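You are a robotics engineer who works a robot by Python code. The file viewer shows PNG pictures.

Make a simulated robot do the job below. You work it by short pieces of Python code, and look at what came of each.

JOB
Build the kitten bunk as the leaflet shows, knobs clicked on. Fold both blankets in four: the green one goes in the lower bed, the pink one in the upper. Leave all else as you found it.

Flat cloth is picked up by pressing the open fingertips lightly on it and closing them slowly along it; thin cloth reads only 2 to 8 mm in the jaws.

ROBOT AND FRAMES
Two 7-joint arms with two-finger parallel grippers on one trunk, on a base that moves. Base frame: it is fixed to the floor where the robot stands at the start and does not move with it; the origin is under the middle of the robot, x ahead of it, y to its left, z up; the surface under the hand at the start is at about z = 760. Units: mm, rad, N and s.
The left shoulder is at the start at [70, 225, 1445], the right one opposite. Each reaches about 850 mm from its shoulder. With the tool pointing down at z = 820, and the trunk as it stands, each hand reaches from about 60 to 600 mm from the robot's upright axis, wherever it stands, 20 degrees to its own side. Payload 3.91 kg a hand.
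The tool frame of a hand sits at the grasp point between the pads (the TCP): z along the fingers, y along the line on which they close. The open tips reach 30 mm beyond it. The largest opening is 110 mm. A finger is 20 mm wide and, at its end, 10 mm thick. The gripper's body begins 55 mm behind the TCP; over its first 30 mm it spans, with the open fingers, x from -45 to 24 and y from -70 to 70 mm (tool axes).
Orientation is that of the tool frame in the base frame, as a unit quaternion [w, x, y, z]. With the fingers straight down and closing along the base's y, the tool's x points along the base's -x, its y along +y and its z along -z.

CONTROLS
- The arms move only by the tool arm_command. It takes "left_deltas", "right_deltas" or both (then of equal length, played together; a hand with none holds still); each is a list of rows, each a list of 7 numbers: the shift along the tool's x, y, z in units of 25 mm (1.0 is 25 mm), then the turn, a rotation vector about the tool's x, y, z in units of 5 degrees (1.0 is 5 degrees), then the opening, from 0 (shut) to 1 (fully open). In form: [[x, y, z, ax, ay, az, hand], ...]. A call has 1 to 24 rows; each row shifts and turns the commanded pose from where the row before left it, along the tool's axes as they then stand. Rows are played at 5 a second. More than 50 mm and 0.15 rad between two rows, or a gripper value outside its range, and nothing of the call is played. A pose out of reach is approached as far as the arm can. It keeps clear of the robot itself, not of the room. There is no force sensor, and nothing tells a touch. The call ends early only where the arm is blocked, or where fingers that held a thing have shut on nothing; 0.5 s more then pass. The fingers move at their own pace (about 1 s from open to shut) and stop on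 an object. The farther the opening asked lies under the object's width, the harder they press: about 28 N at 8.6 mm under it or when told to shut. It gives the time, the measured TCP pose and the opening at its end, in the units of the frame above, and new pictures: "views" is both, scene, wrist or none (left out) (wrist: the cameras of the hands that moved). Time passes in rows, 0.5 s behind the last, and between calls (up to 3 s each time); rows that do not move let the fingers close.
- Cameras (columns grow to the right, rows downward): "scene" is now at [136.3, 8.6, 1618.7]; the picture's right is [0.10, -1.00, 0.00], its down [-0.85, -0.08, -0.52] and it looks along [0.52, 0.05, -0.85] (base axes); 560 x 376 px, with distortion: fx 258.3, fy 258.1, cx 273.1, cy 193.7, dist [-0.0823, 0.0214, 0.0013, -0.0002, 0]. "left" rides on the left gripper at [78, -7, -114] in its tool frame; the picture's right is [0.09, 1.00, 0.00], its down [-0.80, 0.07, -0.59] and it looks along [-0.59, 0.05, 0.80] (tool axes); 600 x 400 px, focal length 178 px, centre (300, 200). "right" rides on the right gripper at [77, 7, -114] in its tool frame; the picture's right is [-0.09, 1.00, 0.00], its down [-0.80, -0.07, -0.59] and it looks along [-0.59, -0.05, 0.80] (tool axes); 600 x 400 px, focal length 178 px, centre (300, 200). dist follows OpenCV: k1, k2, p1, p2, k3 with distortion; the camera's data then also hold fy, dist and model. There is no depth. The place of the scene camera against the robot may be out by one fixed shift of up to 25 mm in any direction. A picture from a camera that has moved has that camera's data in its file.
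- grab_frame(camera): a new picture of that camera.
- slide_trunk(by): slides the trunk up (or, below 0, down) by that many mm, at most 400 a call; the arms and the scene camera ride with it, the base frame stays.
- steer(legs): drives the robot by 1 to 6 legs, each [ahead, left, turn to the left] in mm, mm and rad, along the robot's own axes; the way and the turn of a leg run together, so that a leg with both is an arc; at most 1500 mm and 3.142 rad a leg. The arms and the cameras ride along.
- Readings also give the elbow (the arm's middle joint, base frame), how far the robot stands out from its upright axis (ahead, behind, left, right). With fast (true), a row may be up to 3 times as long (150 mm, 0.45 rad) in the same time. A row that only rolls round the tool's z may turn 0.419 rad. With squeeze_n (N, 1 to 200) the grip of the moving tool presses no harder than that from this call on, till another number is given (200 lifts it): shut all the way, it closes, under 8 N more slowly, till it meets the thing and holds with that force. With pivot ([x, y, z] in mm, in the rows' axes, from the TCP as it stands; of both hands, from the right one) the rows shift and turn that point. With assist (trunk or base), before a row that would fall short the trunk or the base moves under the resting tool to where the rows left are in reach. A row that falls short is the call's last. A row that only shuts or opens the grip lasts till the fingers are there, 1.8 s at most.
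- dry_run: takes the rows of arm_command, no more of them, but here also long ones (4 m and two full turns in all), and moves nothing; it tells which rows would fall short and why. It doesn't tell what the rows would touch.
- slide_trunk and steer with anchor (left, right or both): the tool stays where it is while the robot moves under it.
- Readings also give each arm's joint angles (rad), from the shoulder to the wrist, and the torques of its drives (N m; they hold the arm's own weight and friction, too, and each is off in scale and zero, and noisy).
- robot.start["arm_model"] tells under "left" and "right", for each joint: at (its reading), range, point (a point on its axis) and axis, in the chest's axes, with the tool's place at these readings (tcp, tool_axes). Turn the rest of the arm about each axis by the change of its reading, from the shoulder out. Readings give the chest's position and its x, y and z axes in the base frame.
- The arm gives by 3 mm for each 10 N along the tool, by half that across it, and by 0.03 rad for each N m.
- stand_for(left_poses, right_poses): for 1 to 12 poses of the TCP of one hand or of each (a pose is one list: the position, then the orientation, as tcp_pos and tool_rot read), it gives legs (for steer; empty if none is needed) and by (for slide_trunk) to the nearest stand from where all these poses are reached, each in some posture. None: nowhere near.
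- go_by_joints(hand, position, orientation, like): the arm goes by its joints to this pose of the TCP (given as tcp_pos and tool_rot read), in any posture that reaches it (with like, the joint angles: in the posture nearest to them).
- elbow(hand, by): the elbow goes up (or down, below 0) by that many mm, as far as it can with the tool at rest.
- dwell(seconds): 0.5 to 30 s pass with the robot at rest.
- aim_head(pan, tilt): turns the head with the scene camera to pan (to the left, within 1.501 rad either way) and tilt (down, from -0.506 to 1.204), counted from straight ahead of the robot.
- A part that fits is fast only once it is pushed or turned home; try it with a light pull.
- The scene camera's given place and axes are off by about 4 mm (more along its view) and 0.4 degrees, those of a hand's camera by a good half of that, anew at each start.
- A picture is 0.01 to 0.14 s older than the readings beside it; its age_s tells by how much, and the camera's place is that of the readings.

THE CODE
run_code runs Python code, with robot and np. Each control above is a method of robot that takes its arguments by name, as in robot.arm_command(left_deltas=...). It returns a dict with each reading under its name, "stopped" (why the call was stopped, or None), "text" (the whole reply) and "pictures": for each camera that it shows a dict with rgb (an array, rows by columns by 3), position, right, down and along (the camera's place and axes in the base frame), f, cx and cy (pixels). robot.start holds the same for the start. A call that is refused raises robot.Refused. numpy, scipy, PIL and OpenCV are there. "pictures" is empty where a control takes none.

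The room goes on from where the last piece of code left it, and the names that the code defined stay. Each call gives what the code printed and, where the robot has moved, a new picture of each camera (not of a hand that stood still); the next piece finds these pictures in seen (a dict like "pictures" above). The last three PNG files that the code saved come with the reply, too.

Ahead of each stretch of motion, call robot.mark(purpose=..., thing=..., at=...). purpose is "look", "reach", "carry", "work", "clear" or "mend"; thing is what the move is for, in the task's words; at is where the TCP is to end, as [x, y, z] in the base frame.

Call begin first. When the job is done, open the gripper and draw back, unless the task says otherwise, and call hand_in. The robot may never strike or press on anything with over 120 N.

Request:
begin()

```text
The code runs in /workdir/runs/start0.
clock: 0.0
left_tcp_pos: [464.3, 235.0, 974.6]
left_tool_rot: [-0.001, 0.0, 1.0, 0.0]
left_finger_gap: 110.0
left_joint angles: [0.058, -0.04, 0.138, 1.627, -0.419, -1.686, 0.281]
left_joint torques: [8.52, -0.28, -1.42, 7.87, 0.0, -0.07, 0.08]
left_elbow: [107.0, 216.0, 1147.0]
right_tcp_pos: [366.7, -77.6, 1008.1]
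right_tool_rot: [0.0, -0.001, 1.0, 0.0]
right_finger_gap: 110.0
right_joint angles: [-0.14, 0.079, -0.469, 1.936, 0.03, -1.773, 0.447]
right_joint torques: [6.1, -2.96, -0.39, 7.48, -0.08, 0.04, 0.04]
right_elbow: [46.0, -240.0, 1146.0]
trunk travel left (down, up): [-940.0, 0.0]
robot x, y, heading: [-3.6, 2.8, 0.0]
stands out: [510.0, 260.0, 300.0, 300.0]
chest position: [3.9, 0.6, 1444.8]
chest axes: [[1.0, 0.0, -0.0027], [0.0, 1.0, -0.0004], [0.0027, 0.0004, 1.0]]
head pan, tilt: [0.096, 1.018]
at 0 s; pictures: scene, right, left
```

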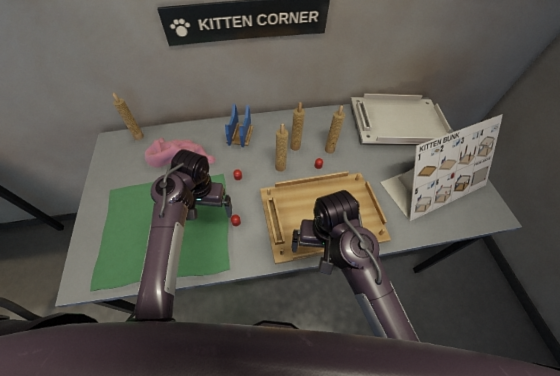

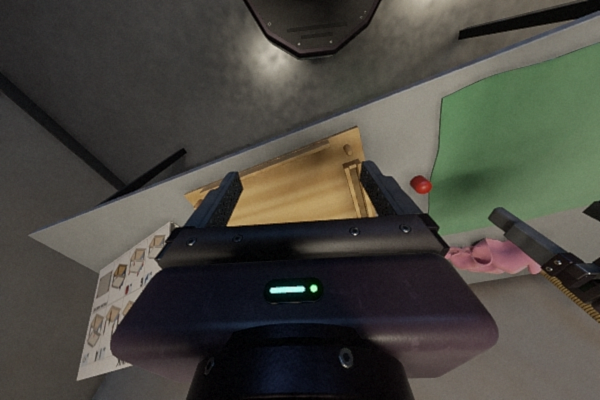

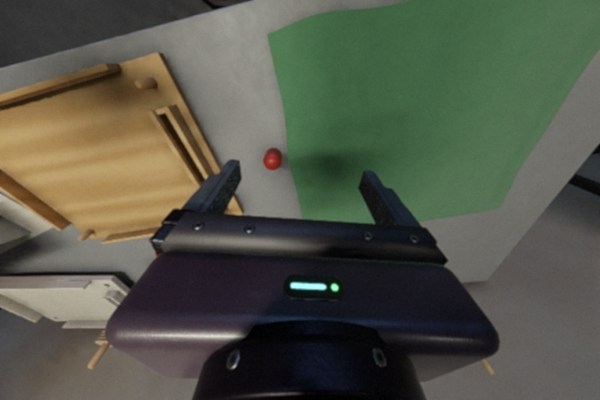

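```python
from PIL import Image
import cv2, json
st=robot.start
print(st.keys())
for k,v in st.items():
    if k not in('pictures',): print(k, v if k!='text' else '')
p=st['pictures']['scene']
print({k:v for k,v in p.items() if k!='rgb'})
im=Image.fromarray(p['rgb'])
im.resize((1680,1128),Image.LANCZOS).save('s0.png')
im.crop((395,105,515,230)).resize((1200,1250),Image.LANCZOS).save('s0_leaf.png')
```

```text
dict_keys(['stopped', 'text', 'clock', 'left_tcp_pos', 'left_tool_rot', 'left_finger_gap', 'left_joint angles', 'left_joint torques', 'left_elbow', 'right_tcp_pos', 'right_tool_rot', 'right_finger_gap', 'right_joint angles', 'right_joint torques', 'right_elbow', 'trunk travel left (down, up)', 'robot x, y, heading', 'stands out', 'chest position', 'chest axes', 'head pan, tilt', 'pictures', 'arm_model'])
stopped None
text 
clock 0.0
left_tcp_pos [464.3, 235.0, 974.6]
left_tool_rot [-0.001, 0.0, 1.0, 0.0]
left_finger_gap 110.0
left_joint angles [0.058, -0.04, 0.138, 1.627, -0.419, -1.686, 0.281]
left_joint torques [8.52, -0.28, -1.42, 7.87, 0.0, -0.07, 0.08]
left_elbow [107.0, 216.0, 1147.0]
right_tcp_pos [366.7, -77.6, 1008.1]
right_tool_rot [0.0, -0.001, 1.0, 0.0]
right_finger_gap 110.0
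right_joint angles [-0.14, 0.079, -0.469, 1.936, 0.03, -1.773, 0.447]
right_joint torques [6.1, -2.96, -0.39, 7.48, -0.08, 0.04, 0.04]
right_elbow [46.0, -240.0, 1146.0]
trunk travel left (down, up) [-940.0, 0.0]
robot x, y, heading [-3.6, 2.8, 0.0]
stands out [510.0, 260.0, 300.0, 300.0]
chest position [3.9, 0.6, 1444.8]
chest axes [[1.0, 0.0, -0.0027], [0.0, 1.0, -0.0004], [0.0027, 0.0004, 1.0]]
head pan, tilt [0.096, 1.018]
arm_model {'left': {'at': [0.05777, -0.03944, 0.13858, 1.6263, -0.41923, -1.68651, 0.28082], 'range': [[-1.15192, 2.96706], [-0.40143, 2.56563], [-2.56563, 2.56563], [0.03491, 2.51327], [-1.46608, 1.46608], [-2.00713, 2.00713], [-3.00197, 3.00197]], 'point': [[66.1, 154.4, 0.4], [66.1, 224.4, 0.5], [71.5, 220.9, -89.3], [104.0, 215.5, -297.7], [386.8, 254.8, -286.3], [458.3, 234.1, -277.4], [458.5, 234.2, -332.4]], 'axis': [[0.0, -1.0, -0.0004], [0.9982, 0.0, 0.0604], [-0.0603, 0.039, 0.9974], [0.1355, -0.9897, 0.0469], [-0.1151, 0.0313, 0.9929], [-0.2769, -0.9609, -0.0018], [-0.0041, -0.0007, 1.0]], 'slides': [False, False, False, False, False, False, False], 'tcp': [459.1, 234.3, -467.3], 'tool_axes': [[-1.0, -0.0003, -0.0041], [-0.0003, 1.0, 0.0007], [0.0041, 0.0007, -1.0]]}, 'right': {'at': [-0.13998, 0.07889, -0.46949, 1.93592, 0.0288, -1.77378, 0.44628], 'range': [[-1.15192, 2.96706], [-0.40143, 2.56563], [-2.56563, 2.56563], [0.03491, 2.51327], [-1.46608, 1.46608], [-2.00713, 2.00713], [-3.00197, 3.00197]], 'point': [[66.1, -155.6, 0.3], [66.1, -225.6, 0.3], [53.8, -232.6, -88.6], [42.8, -240.1, -299.1], [294.2, -110.2, -260.1], [360.4, -78.5, -244.6], [360.7, -78.4, -299.6]], 'axis': [[0.0, -1.0, -0.0004], [-0.9906, -0.0001, 0.1369], [-0.1364, -0.0784, -0.9875], [0.4578, -0.889, 0.0074], [0.1862, 0.0878, -0.9786], [0.4325, -0.9016, 0.0014],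 [0.0045, 0.0006, -1.0]], 'slides': [False, False, False, False, False, False, False], 'tcp': [361.3, -78.4, -434.6], 'tool_axes': [[-1.0, -0.001, -0.0045], [-0.001, 1.0, 0.0006], [0.0045, 0.0006, -1.0]]}}
{'position': array([ 136.3,    8.6, 1618.7]), 'right': array([ 9.670e-02, -9.953e-01,  1.000e-04]), 'down': array([-0.8483, -0.0825, -0.523 ]), 'along': array([ 0.5206,  0.0505, -0.8523]), 'f': 258.3, 'cx': 273.1, 'cy': 193.7, 'fy': 258.1, 'dist': array([-0.0823,  0.0214,  0.0013, -0.0002,  0.    ]), 'model': 'radial', 'age_s': 0.046}
at 0 s; pictures: s0.png, s0_leaf.png
```

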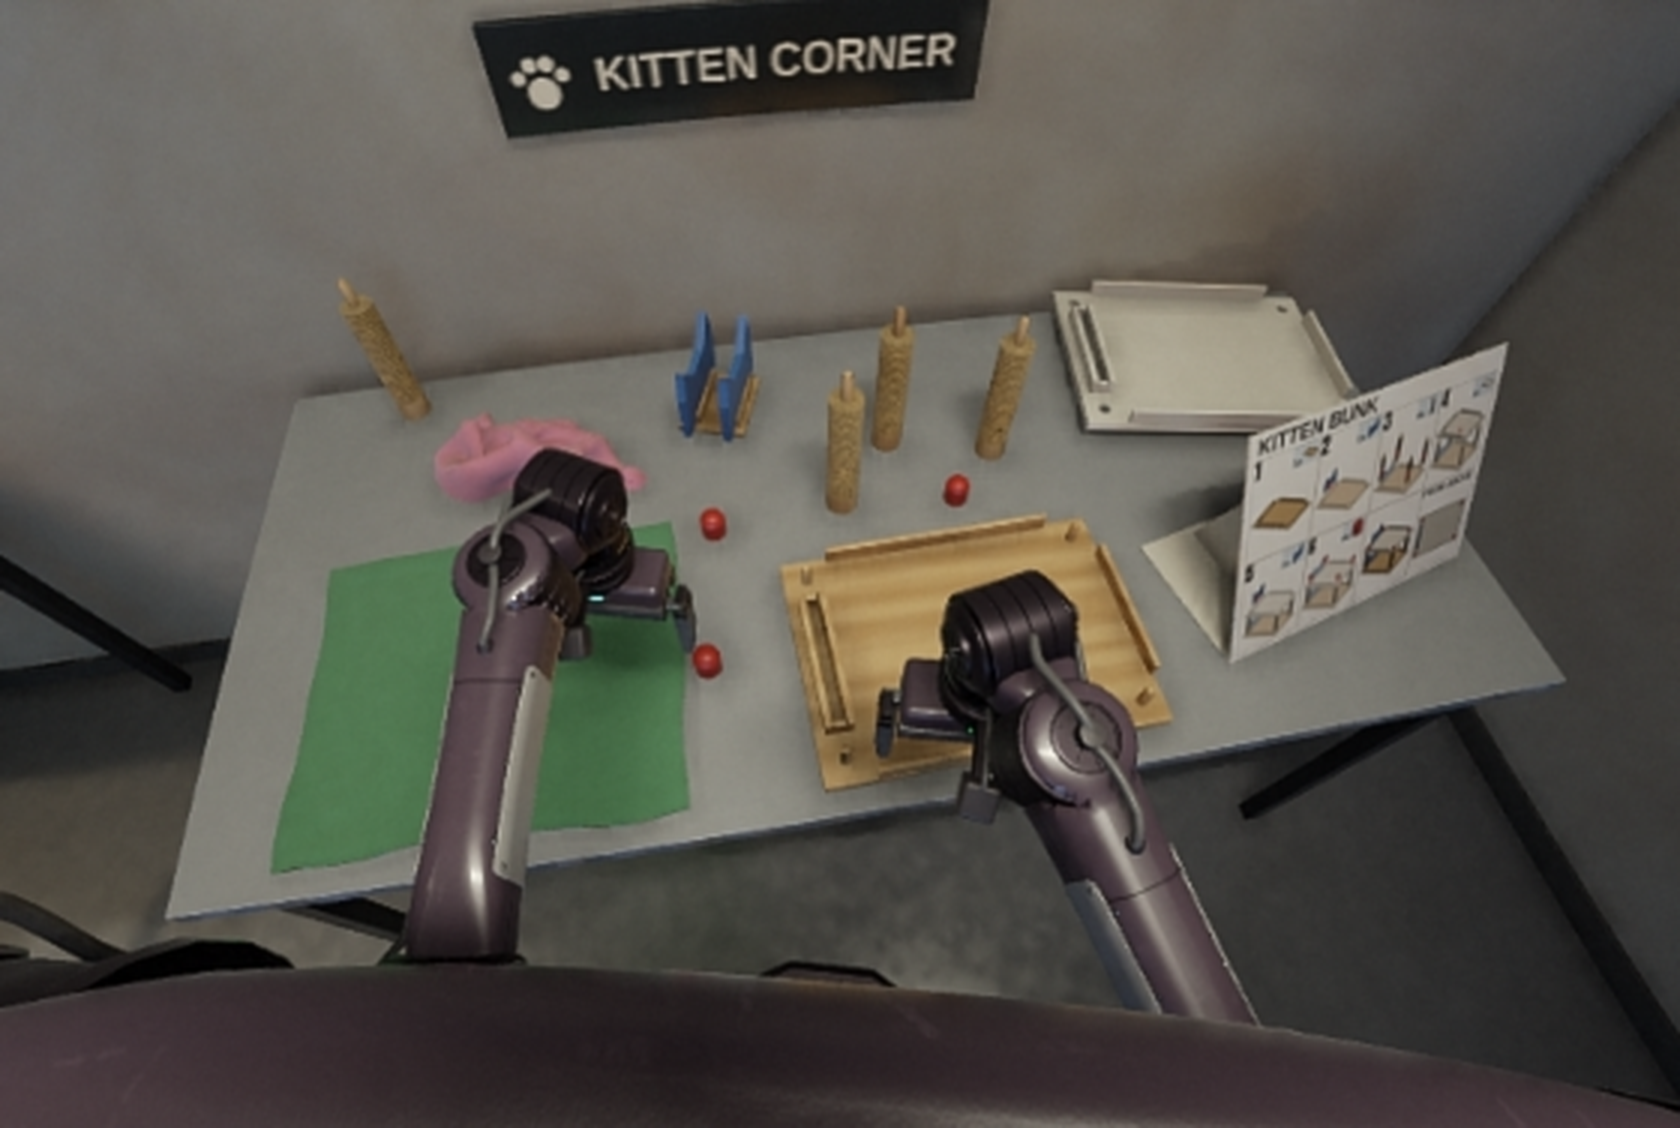

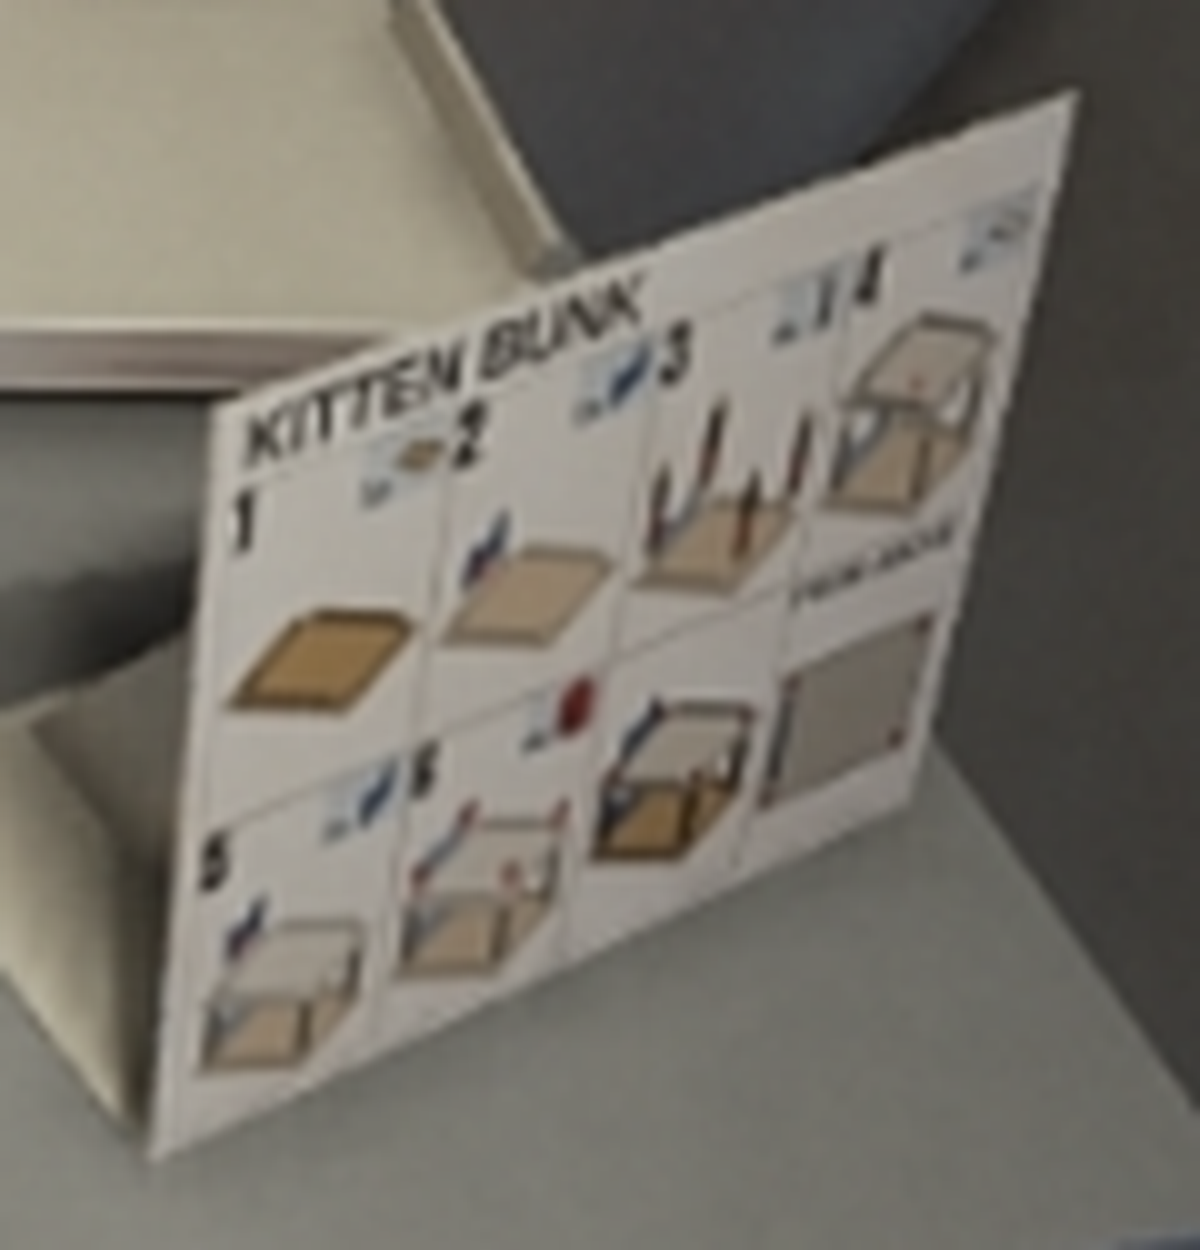

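```python
from scipy.spatial.transform import Rotation as Rot
from scipy.optimize import least_squares
import time
def avg(cam,n=8):
    acc=None
    for i in range(n):
        r=robot.grab_frame(camera=cam)
        p=r['pictures'][cam]
        acc=p['rgb'].astype(float) if acc is None else acc+p['rgb']
    q=dict(p); q['rgb']=np.clip(acc/n,0,255).astype(np.uint8); q['rgbf']=acc/n
    return q
def Kof(p):
    return np.array([[p['f'],0,p['cx']],[0,p.get('fy',p['f']),p['cy']],[0,0,1.]]), np.array(p.get('dist',np.zeros(5)),float)
def Rof(p):
    R=np.array([p['right'],p['down'],p['along']],float)
    U,S,V=np.linalg.svd(R); return U@V
def proj(p,X):
    X=np.atleast_2d(np.array(X,float)); K,D=Kof(p)
    Xc=(X-np.array(p['position']))@Rof(p).T
    x=Xc[:,0]/Xc[:,2]; y=Xc[:,1]/Xc[:,2]; r2=x*x+y*y
    k=1+D[0]*r2+D[1]*r2**2+D[4]*r2**3
    xd=x*k+2*D[2]*x*y+D[3]*(r2+2*x*x); yd=y*k+D[2]*(r2+2*y*y)+2*D[3]*x*y
    return np.stack([K[0,0]*xd+K[0,2],K[1,1]*yd+K[1,2]],1)
def ray(p,uv):
    K,D=Kof(p); uv=np.array(uv,float).reshape(-1,1,2)
    n=cv2.undistortPointsIter(uv,K,D,None,None,(3,50,1e-9)).reshape(-1,2)
    d=np.c_[n,np.ones(len(n))]@Rof(p)
    return d/np.linalg.norm(d,axis=1,keepdims=True)
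def onz(p,uv,z):
    d=ray(p,uv); o=np.array(p['position']); t=(z-o[2])/d[:,2]
    return o+d*t[:,None]
def tri(obs):
    A=np.zeros((3,3));b=np.zeros(3)
    for p,uv in obs:
        d=ray(p,uv)[0];M=np.eye(3)-np.outer(d,d);A+=M;b+=M@np.array(p['position'])
    X=np.linalg.solve(A,b)
    return X,[np.round(proj(p,X)[0]-uv,1) for p,uv in obs]
def crop(p,box,s,name,grid=10,pts=None,gamma=1):
    img=p['rgb'] if isinstance(p,dict) else p
    x0,y0,x1,y1=box
    M=np.array([[s,0,-(x0)*s],[0,s,-(y0)*s]],float)
    if gamma!=1: img=(255*(img/255.)**gamma).astype(np.uint8)
    o=cv2.warpAffine(img,M,(int((x1-x0)*s),int((y1-y0)*s)),flags=cv2.INTER_CUBIC)
    if grid:
        for x in range((x0//grid+1)*grid,x1,grid):
            X=int((x-x0)*s); cv2.line(o,(X,0),(X,8),(255,255,0),1); cv2.putText(o,str(x),(X-12,20),0,0.4,(255,255,0),1)
        for y in range((y0//grid+1)*grid,y1,grid):
            Y=int((y-y0)*s); cv2.line(o,(0,Y),(8,Y),(255,255,0),1); cv2.putText(o,str(y),(10,Y+4),0,0.4,(255,255,0),1)
    if pts is not None:
        for u,v in pts:
            cv2.drawMarker(o,(int(round((u-x0)*s)),int(round((v-y0)*s))),(0,255,255),cv2.MARKER_CROSS,9,1)
    if name: Image.fromarray(o).save(name)
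    return o
def ortho(p,z,xr,yr,s,name=None,grid=50,pts=None,gamma=1):
    # top view: up = +x, left = +y
    xs=np.arange(xr[1],xr[0],-1/s); ys=np.arange(yr[1],yr[0],-1/s)
    Y,X=np.meshgrid(ys,xs); P=np.stack([X.ravel(),Y.ravel(),np.full(X.size,z)],1)
    uv=proj(p,P); dep=(P-np.array(p['position']))@Rof(p)[2]; uv[dep<=1]=-100
    uv=uv.astype(np.float32).reshape(X.shape+(2,))
    img=p['rgb']
    if gamma!=1: img=(255*(img/255.)**gamma).astype(np.uint8)
    o=cv2.remap(img,uv[...,0],uv[...,1],cv2.INTER_CUBIC)
    if grid:
        ov=o.copy()
        for x in np.arange(np.ceil(xr[0]/grid)*grid,xr[1],grid):
            r=int(round((xr[1]-x)*s)); cv2.line(ov,(0,r),(o.shape[1],r),(255,255,0),1)
        for y in np.arange(np.ceil(yr[0]/grid)*grid,yr[1],grid):
            c=int(round((yr[1]-y)*s)); cv2.line(ov,(c,0),(c,o.shape[0]),(255,255,0),1)
        o=cv2.addWeighted(ov,0.25,o,0.75,0)
        for x in np.arange(np.ceil(xr[0]/grid)*grid,xr[1],grid):
            r=int(round((xr[1]-x)*s)); cv2.putText(o,str(int(x)),(2,r-2),0,0.4,(255,255,0),1)
        for y in np.arange(np.ceil(yr[0]/grid)*grid,yr[1],grid):
            c=int(round((yr[1]-y)*s)); cv2.putText(o,str(int(y)),(c+2,12),0,0.4,(255,255,0),1)
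    if pts is not None:
        for q in pts:
            cv2.drawMarker(o,(int(round((yr[1]-q[1])*s)),int(round((xr[1]-q[0])*s))),(0,255,255),cv2.MARKER_CROSS,9,1)
    if name: Image.fromarray(o).save(name)
    return o
S0=avg('scene',10); L0=avg('left',6); R0=avg('right',6)
ortho(S0,760,(200,950),(-800,750),1.1,'o.png')
crop(L0,(0,0,600,400),2.8,'l.png',grid=20)
crop(R0,(0,0,600,400),2.8,'r.png',grid=20)
print(robot.grab_frame(camera='scene')['text'])
```

```text
taken
at 0 s; pictures: o.png, l.png, r.png
```

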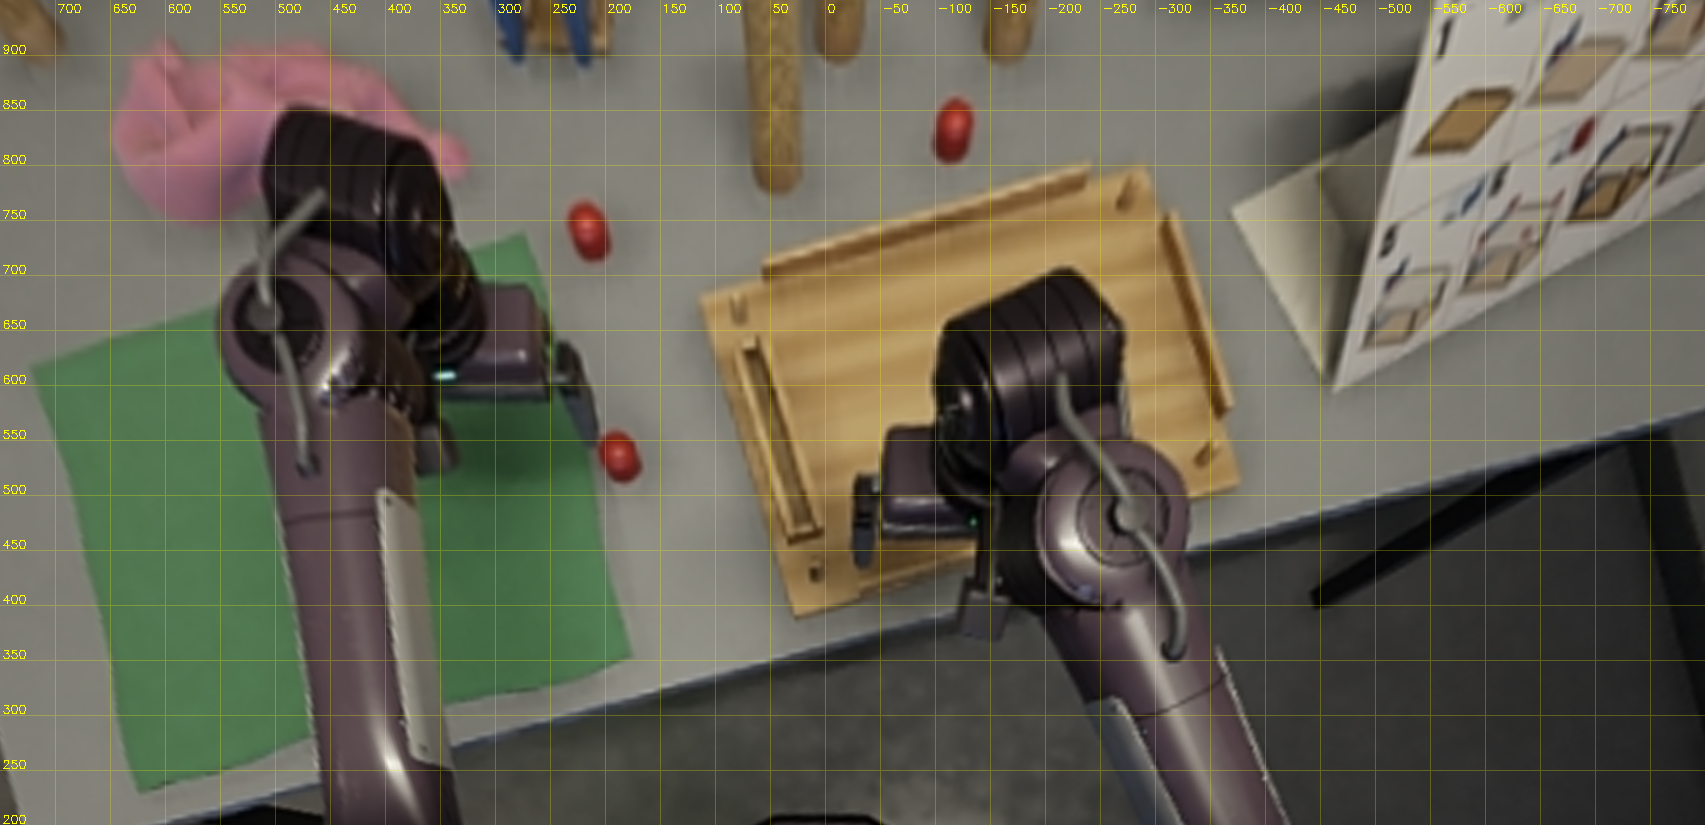

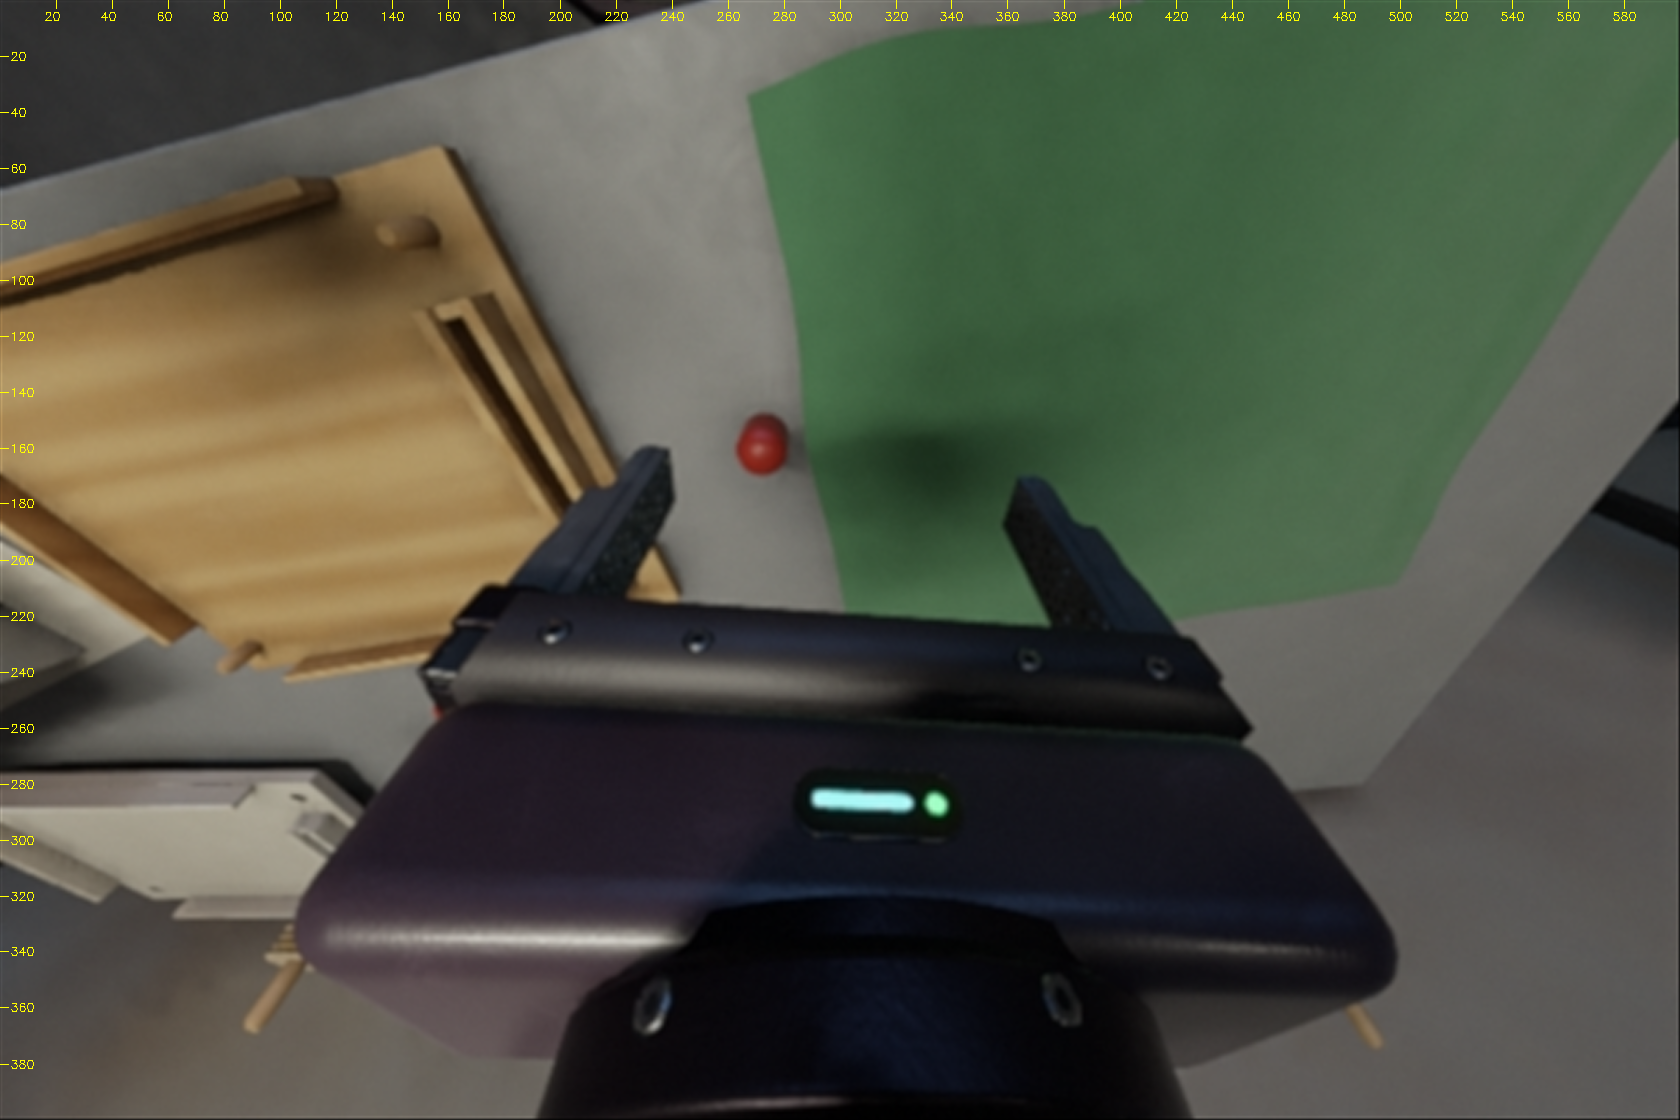

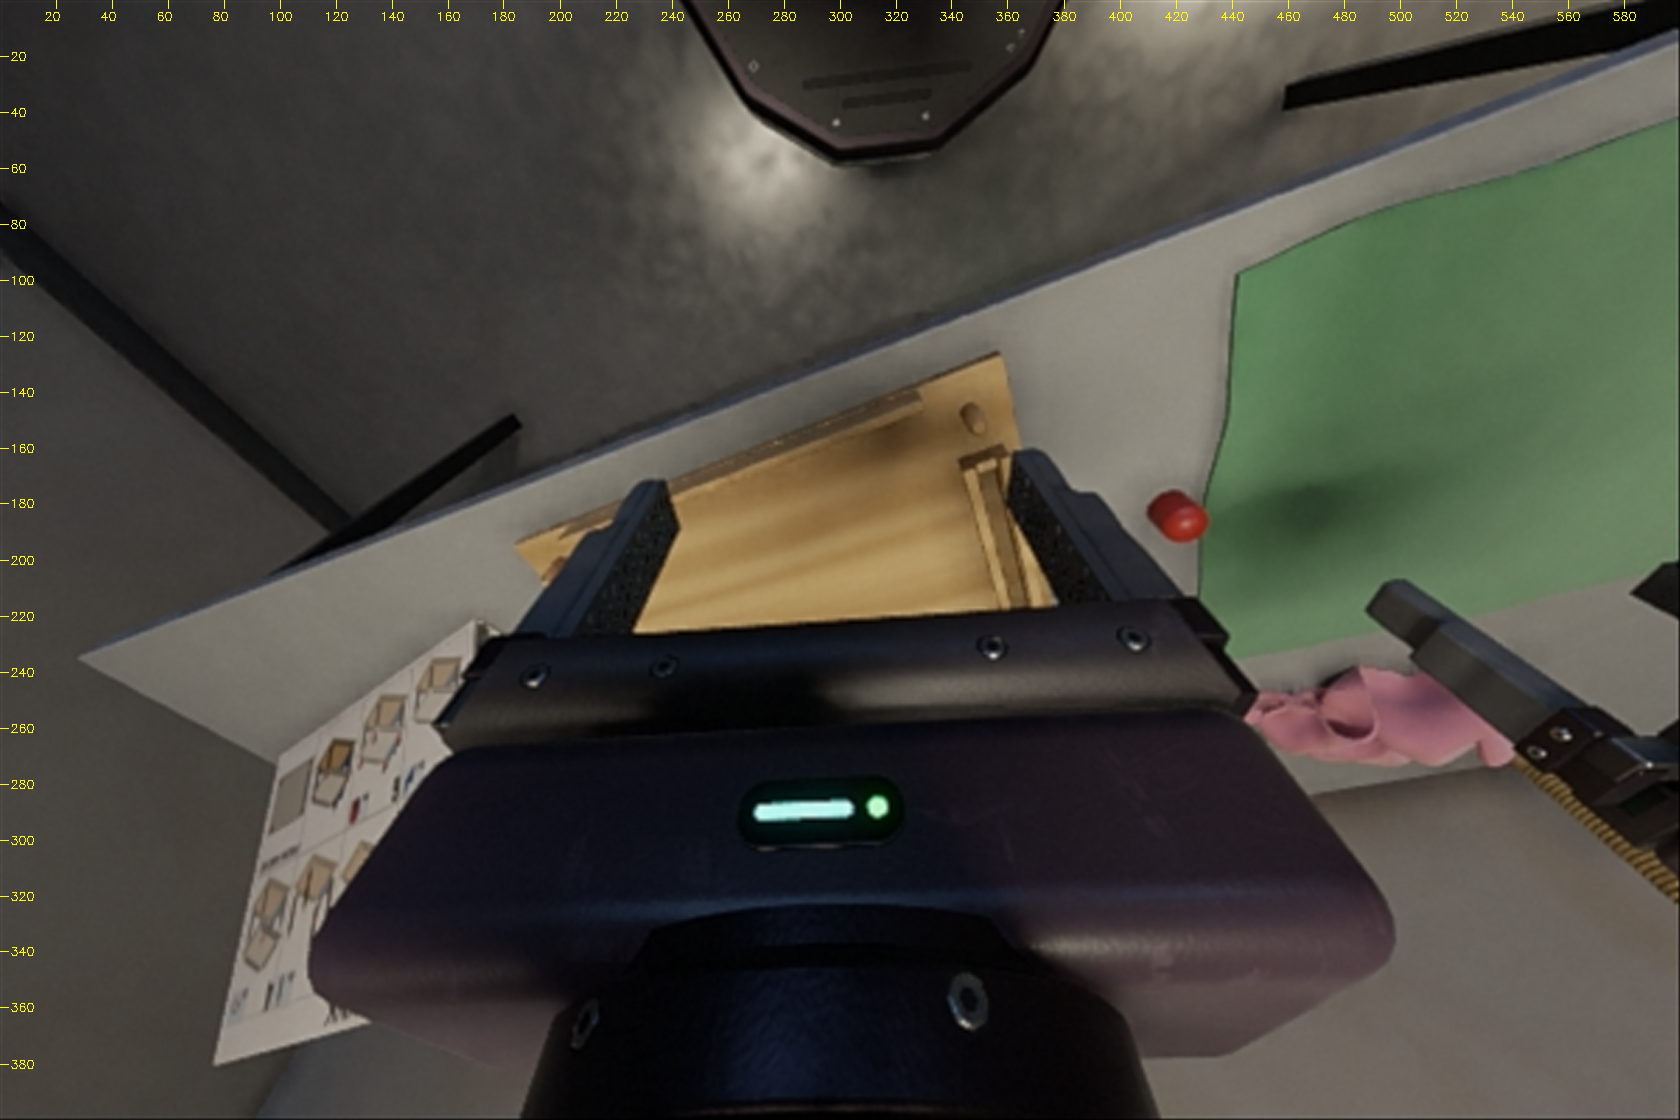

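```python
ortho(S0,760,(100,1350),(-1050,900),0.85,'o.png')
crop(S0,(90,80,460,200),4.6,'c.png',grid=10)
# leaflet rectified
src=np.float32([[416.0,145.3],[502.2,114.0],[486.0,185.0],[410.0,220.8]])
W,H=1500,1060
Hm=cv2.getPerspectiveTransform(np.float32([[0,0],[W,0],[W,H],[0,H]]),src)
o=cv2.warpPerspective(S0['rgbf'].astype(np.float32),Hm,(W,H),flags=cv2.INTER_LANCZOS4|cv2.WARP_INVERSE_MAP)
o=o+1.2*(o-cv2.GaussianBlur(o,(0,0),14))
Image.fromarray(np.clip(o*1.35,0,255).astype(np.uint8)).save('leaf.png')
for n,uv in dict(FL=(55.5,305.5),FR=(521,226.5),BL=(99.5,133)).items(): print(n,onz(S0,uv,760))
print(tri([(S0,(235.5,219.5)),(L0,(272,160)),(R0,(423,185.5))]))
print(tri([(S0,(229.8,269)),(L0,(267,34)),(R0,(441.5,97.5))]))
print(tri([(L0,(267,34)),(R0,(441.5,97.5))]))
print(tri([(S0,(521,226.5)),(R0,(28,235))]))
```

```text
FL [[171.0874204  719.25240622 760.        ]]
FR [[ 607.22515735 -904.54882861  760.        ]]
BL [[920.54082197 918.07476452 760.        ]]
(array([526.78955886, 186.47434068, 777.24619722]), [array([-1. ,  0.3]), array([-1. , -0.1]), array([-1.1,  0.6])])
(array([352.83447882, 177.51391724, 756.08371653]), [array([-0.7,  0.5]), array([-1.4,  1. ]), array([-0.4,  0.4])])
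(array([351.9537684 , 179.05322416, 754.62296031]), [array([-0.1,  0.5]), array([ 0.2, -0.3])])
(array([ 609.58019128, -903.21813232,  761.22184939]), [array([-0.3, -0.7]), array([-0.8, -0.8])])
at 0 s; pictures: o.png, c.png, leaf.png
```

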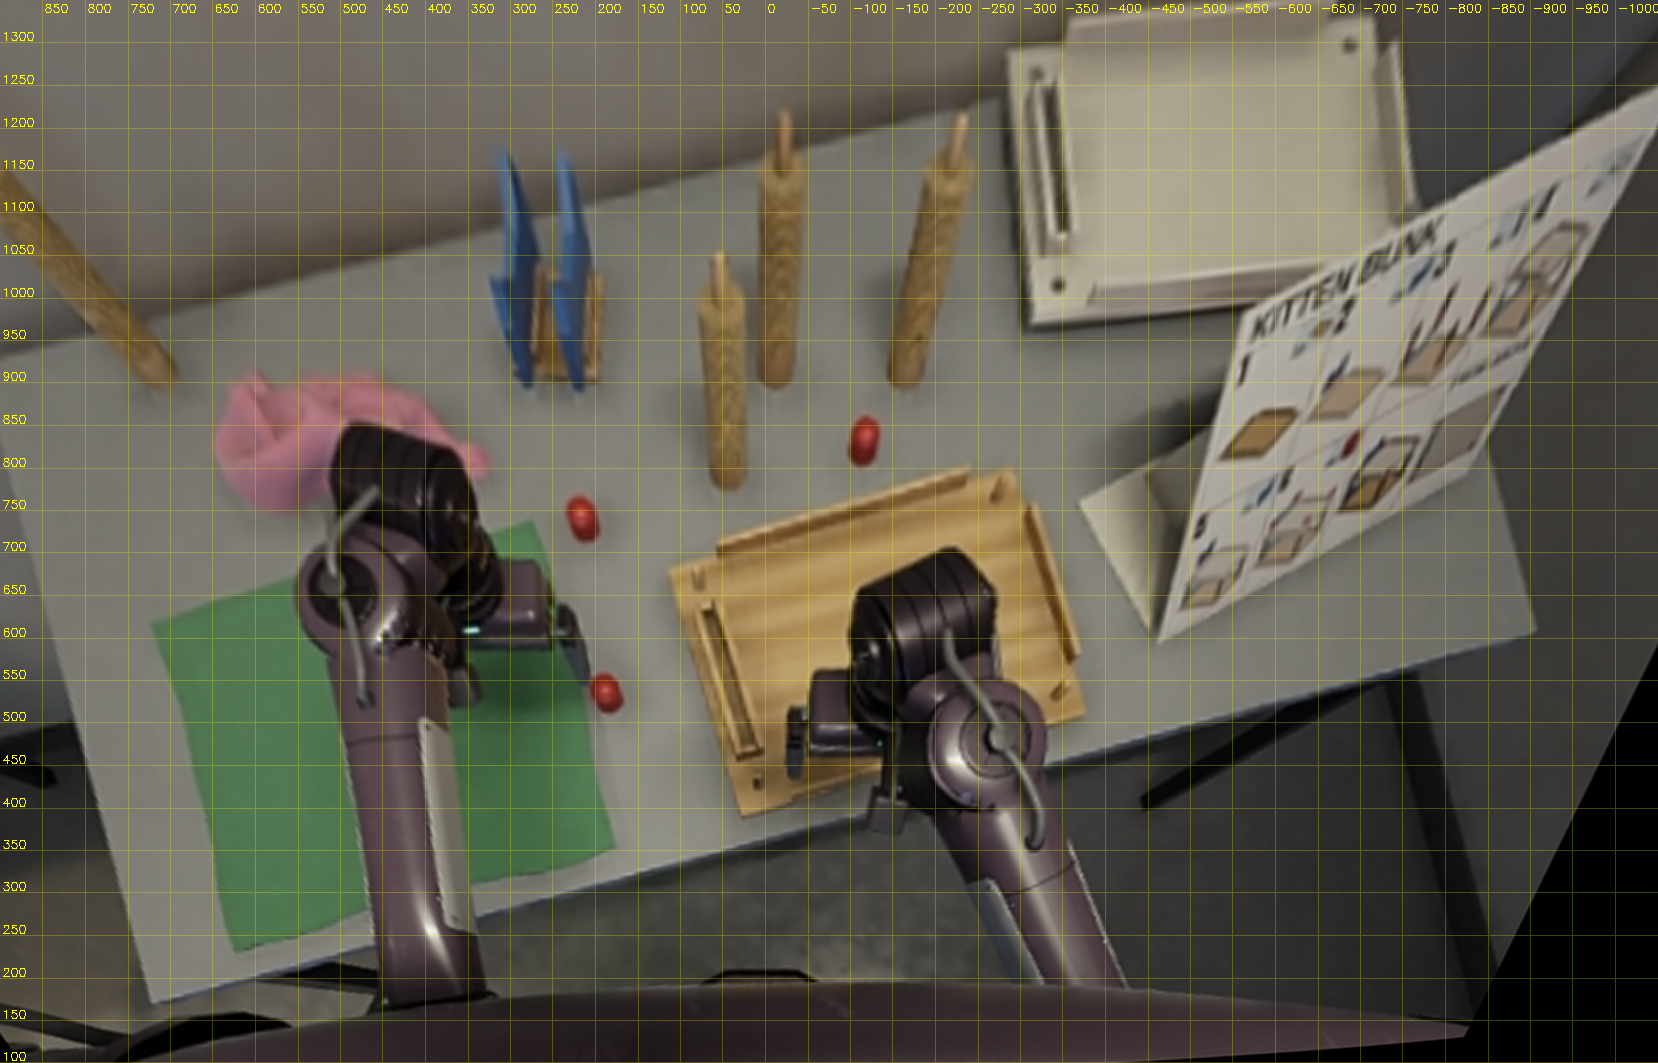

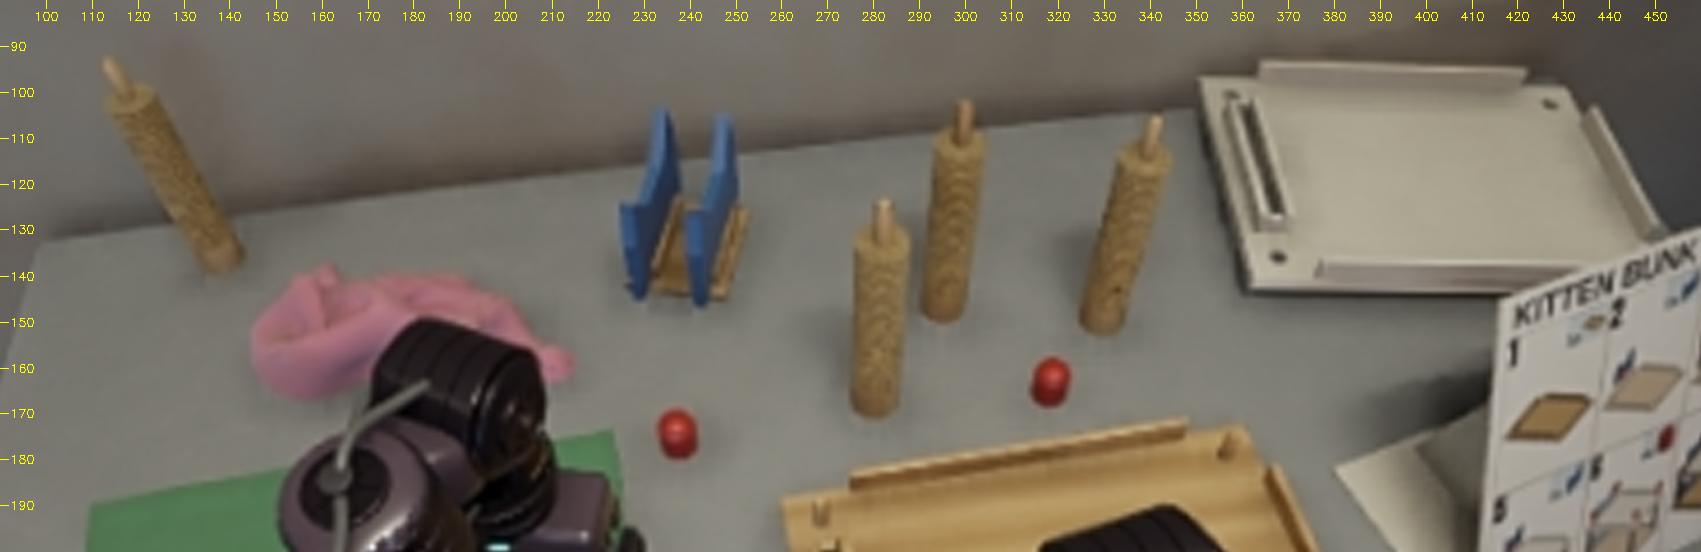

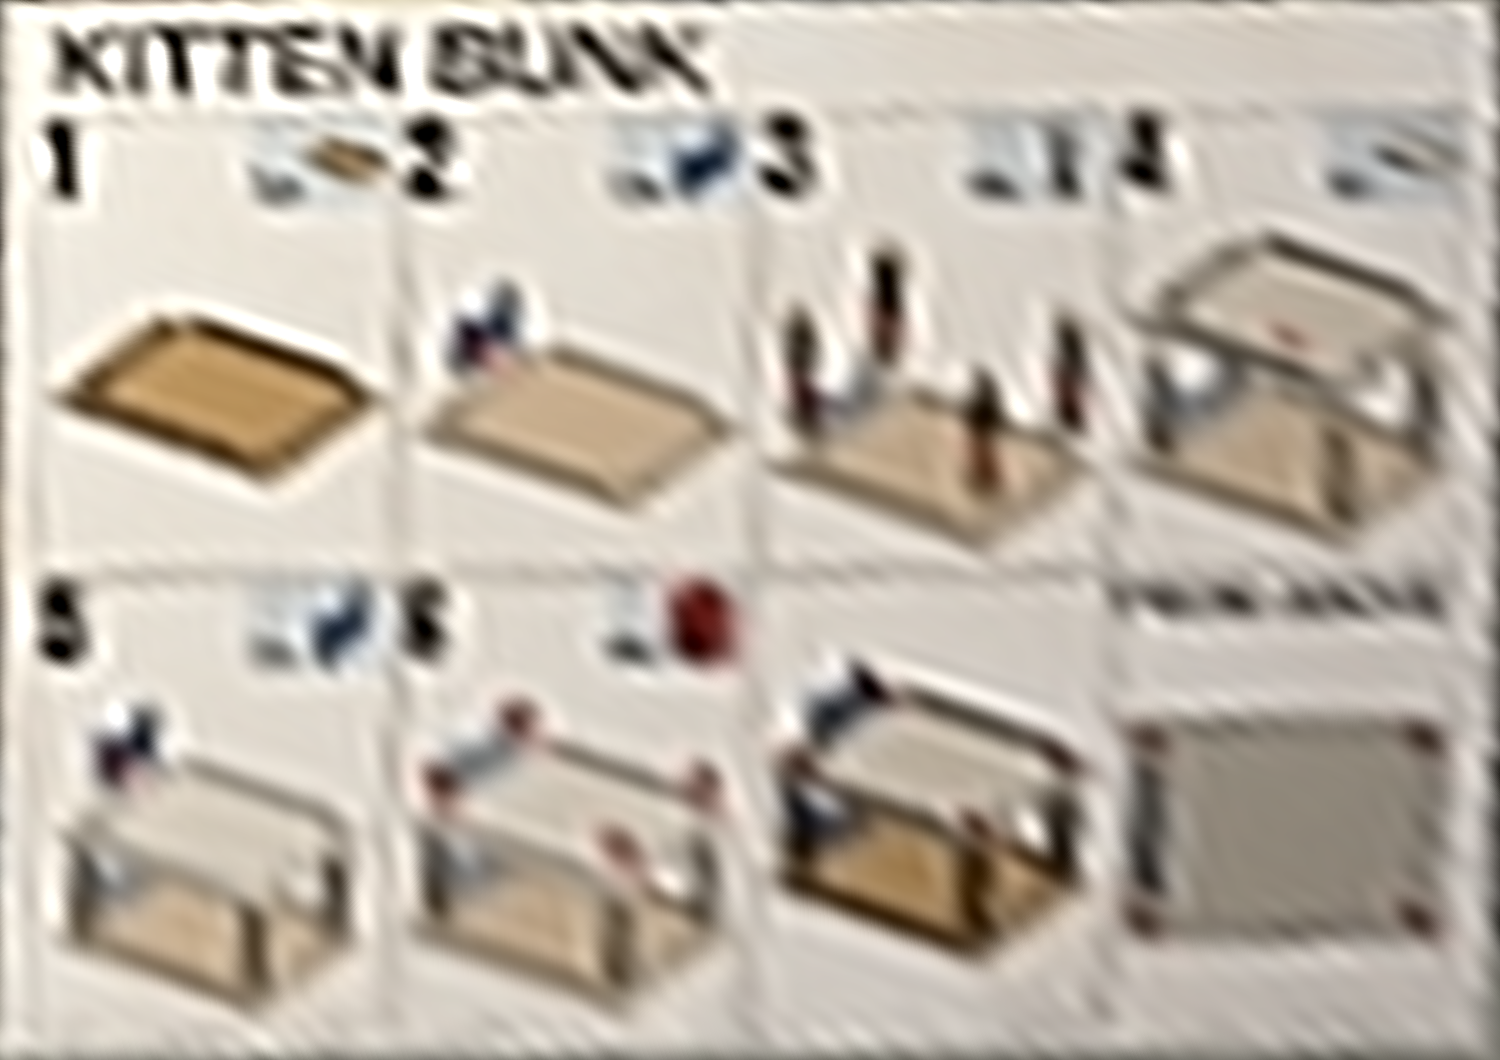

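```python
TH=np.radians(15.03)
RT=Rot.from_euler('z',TH).as_matrix()
def W(u,v,z): return RT@np.array([u,v,z],float)
def T(p): return np.array(p,float)@RT
def q2R(q): return Rot.from_quat([q[1],q[2],q[3],q[0]]).as_matrix()
def R2q(R):
    q=Rot.from_matrix(R).as_quat(); return [float(q[3]),float(q[0]),float(q[1]),float(q[2])]
RD=np.array([[-1,0,0],[0,1,0],[0,0,-1.]])
def ori(yaw=0,pitch=0,roll=0):
    # yaw (deg) relative to table frame; pitch>0: fingers point forward (away from camera side); roll about tool x
    return Rot.from_euler('z',TH+np.radians(yaw)).as_matrix()@Rot.from_euler('y',-np.radians(pitch)).as_matrix()@Rot.from_euler('x',np.radians(roll)).as_matrix()@RD
AM=st['arm_model']
def fk(h,q,allp=False):
    m=AM[h]; R=np.eye(3); t=np.zeros(3); pts=[];axs=[]
    for i in range(7):
        a=np.array(m['axis'][i]);a=a/np.linalg.norm(a); p=np.array(m['point'][i])
        pts.append(R@p+t); axs.append(R@a)
        Ri=Rot.from_rotvec(a*(q[i]-m['at'][i])).as_matrix()
        t=t+R@(p-Ri@p); R=R@Ri
    P=R@np.array(m['tcp'])+t; RR=R@np.array(m['tool_axes']).T
    return (P,RR,np.array(pts),np.array(axs)) if allp else (P,RR)
def ik(h,P,R,chest,head,q0=None,it=80,wq=0.02):
    Rc=Rot.from_euler('z',head).as_matrix(); Pc=Rc.T@(np.array(P)-chest); Rl=Rc.T@R
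    rg=np.array(AM[h]['range']); q=np.array(AM[h]['at'] if q0 is None else q0,float)
    for k in range(it):
        p,r,pts,axs=fk(h,q,True)
        e=np.r_[(Pc-p)/300,Rot.from_matrix(Rl@r.T).as_rotvec()]
        if np.linalg.norm(e)<1e-3: break
        J=np.r_[np.cross(axs,p-pts).T/300,axs.T]
        free=np.ones(7,bool)
        for _ in range(3):
            Jf=J*free; dq=Jf.T@np.linalg.solve(Jf@Jf.T+wq**2*np.eye(6),e)
            bad=((q+dq<rg[:,0]+.03)&(dq<0))|((q+dq>rg[:,1]-.03)&(dq>0))
            if not (bad&free).any(): break
            free&=~bad
        n=np.abs(dq).max(); dq*=min(1,0.3/max(n,1e-9))
        q=np.clip(q+dq,rg[:,0]+.03,rg[:,1]-.03)
    p,r=fk(h,q)
    return q,np.linalg.norm(Pc-p),np.linalg.norm(Rot.from_matrix(Rl@r.T).as_rotvec())
np.set_printoptions(precision=2,suppress=True,linewidth=170)
def height_at(p,uv,xy):
    d=ray(p,uv)[0];o=np.array(p['position']); t=np.dot(np.array(xy[:2])-o[:2],d[:2])/np.dot(d[:2],d[:2]); return o+d*t
for n,b,tp,pin in [('P1',(280.3,167),(281.6,132.5),(282.2,124)),('P2',(295.2,146.3),(298.5,110.5),(299.8,102.3)),('P3',(329.7,149),(339,114),(341.3,106)),('P4',(138.3,135.8),(118.3,101.3),(113.8,93.5))]:
    B=onz(S0,b,758)[0]; print(n,T(B),T(height_at(S0,tp,B)),T(height_at(S0,pin,B)))
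for pitch in (0,30,45,60,90):
    for nm,h,P in [('HB','right',W(990,-10,850)),('P4','left',W(1060,449,900))]:
        try:
            r=robot.stand_for(**{h+'_poses':[list(map(float,P))+R2q(ori(0,pitch))]})
            print(pitch,nm,r['text'] if isinstance(r,dict) else r)
        except Exception as e: print(pitch,nm,e)
```

```text
P1 [ 779.14 -165.4   758.  ] [ 779.15 -165.32  958.26] [ 778.95 -166.24  998.62]
P2 [ 881.74 -251.19  758.  ] [ 882.22 -249.55  958.9 ] [ 881.74 -251.17  997.38]
P3 [ 842.12 -398.42  758.  ] [ 842.46 -397.77  956.59] [ 842.21 -398.24  994.59]
P4 [1072.69  454.97  758.  ] [1073.75  452.89  955.8 ] [1073.94  452.51  993.66]
0 HB legs: [[300.0, 225.0, 0.0], [0.0, 0.0, 0.524]]
by: -300.0
0 P4 legs: [[225.0, 375.0, 0.0], [0.0, 0.0, -0.524]]
by: -300.0
30 HB legs: [[300.0, 300.0, 0.0]]
by: -400.0
30 P4 legs: [[300.0, 300.0, 0.0]]
by: -200.0
45 HB legs: [[300.0, 225.0, 0.0]]
by: -300.0
45 P4 legs: [[300.0, 225.0, 0.0]]
by: -200.0
60 HB legs: [[300.0, 225.0, 0.0]]
by: -300.0
60 P4 legs: [[225.0, 225.0, 0.0]]
by: -300.0
90 HB legs: [[300.0, 150.0, 0.0]]
by: -400.0
90 P4 legs: [[300.0, 150.0, 0.0]]
by: -300.0
at 0 s; pictures: scene
```

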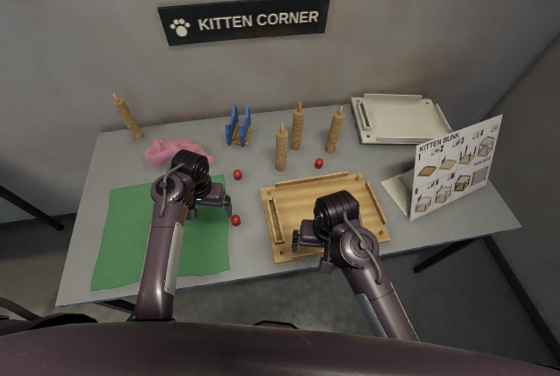

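```python
CUR=dict(st)
def upd(r):
    global CUR
    for k,v in r.items():
        if k!='pictures': CUR[k]=v
    return r
def pose(h): return np.array(CUR[h+'_tcp_pos'],float), q2R(CUR[h+'_tool_rot'])
def ypr(R):
    M=Rot.from_euler('z',-TH).as_matrix()@R@RD.T
    a=Rot.from_matrix(M).as_euler('ZYX',degrees=True); return np.array([a[0],-a[1],a[2]])
def show():
    b=CUR['robot x, y, heading']
    print('t',CUR['clock'],'stopped',CUR['stopped'],'base uv',T([b[0],b[1],0])[:2],'head',round(np.degrees(b[2]-TH),2),'chest z',CUR['chest position'][2],'out',CUR['stands out'])
    for h in('left','right'):
        p,R=pose(h); print(' ',h,T(p),'ypr',ypr(R),'gap',CUR[h+'_finger_gap'],'elb',T(CUR[h+'_elbow']),'q',np.array(CUR[h+'_joint angles']),'tq',np.array(CUR[h+'_joint torques']))
def leg_to(u,v,hd=0):
    b=CUR['robot x, y, heading']; d=(W(u,v,0)[:2]-np.array(b[:2])); c,s=np.cos(b[2]),np.sin(b[2])
    d=np.array([c*d[0]+s*d[1],-s*d[0]+c*d[1]]); th=TH+np.radians(hd)-b[2]
    if abs(th)>1e-4:
        V=np.array([[np.sin(th),-(1-np.cos(th))],[1-np.cos(th),np.sin(th)]])/th; d=np.linalg.solve(V,d)
    return [float(d[0]),float(d[1]),float(th)]
def drive(u,v,hd=0,**k):
    r=upd(robot.steer(legs=[leg_to(u,v,hd)],**k)); show(); return r
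def mark(purpose,thing,uvz): robot.mark(purpose=purpose,thing=thing,at=[float(x) for x in W(*uvz)])
def orthoT(p,z,ur,vr,s,name=None,grid=50,pts=None,gamma=1):
    q=dict(p)
    for k in('position','right','down','along'): q[k]=T(p[k])
    return ortho(q,z,ur,vr,s,name,grid,pts,gamma)
def onT(p,uv,z): return onz(p,uv,z)@RT
def projT(p,X): return proj(p,np.atleast_2d(np.array(X,float))@RT.T)
def triT(obs):
    X,e=tri(obs); return T(X),e
mark('reach','headboard',(490,170,1008))
r=drive(120,250,0)
print(r['text'])
S1=avg('scene',8); L1=avg('left',4); R1=avg('right',4)
crop(S1,(0,0,560,376),3,'s.png',grid=20)
```

```text
t 2.6 stopped None base uv [119.39 250.3 ] head -0.08 chest z 1444.8 out [510.0, 260.0, 310.0, 300.0]
  left [588.   484.28 974.6 ] ypr [ 0.03 -0.13 -0.1 ] gap 110.0 elb [ 230.25  464.17 1147.  ] q [ 0.06 -0.04  0.14  1.62 -0.42 -1.69  0.28] tq [ 8.33 -0.85 -1.38  8.17 -0.02 -0.16  0.07]
  right [ 489.82  171.86 1008.  ] ypr [ 0.03 -0.13 -0.1 ] gap 110.0 elb [ 169.24    9.44 1146.  ] q [-0.14  0.08 -0.47  1.93  0.03 -1.77  0.45] tq [ 5.59 -2.47 -0.44  7.84 -0.03 -0.01  0.05]
clock: 2.6
left_tcp_pos: [442.3, 620.2, 974.6]
left_tool_rot: [-0.001, -0.131, 0.991, -0.001]
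left_finger_gap: 110.0
left_joint angles: [0.059, -0.04, 0.141, 1.625, -0.419, -1.688, 0.279]
left_joint torques: [8.33, -0.85, -1.38, 8.17, -0.02, -0.16, 0.07]
left_elbow: [102.0, 508.0, 1147.0]
right_tcp_pos: [428.5, 293.0, 1008.0]
right_tool_rot: [-0.001, -0.131, 0.991, -0.001]
right_finger_gap: 110.0
right_joint angles: [-0.138, 0.079, -0.471, 1.934, 0.03, -1.775, 0.447]
right_joint torques: [5.59, -2.47, -0.44, 7.84, -0.03, -0.01, 0.05]
right_elbow: [161.0, 53.0, 1146.0]
trunk travel left (down, up): [-940.0, 0.0]
robot x, y, heading: [50.4, 272.7, 0.261]
stands out: [510.0, 260.0, 310.0, 300.0]
chest position: [57.7, 274.9, 1444.8]
chest axes: [[0.9662, 0.2577, -0.0029], [-0.2577, 0.9662, -0.0013], [0.0025, 0.002, 1.0]]
head pan, tilt: [0.098, 1.018]
at 3 s; pictures: scene, right, left, s.png
```

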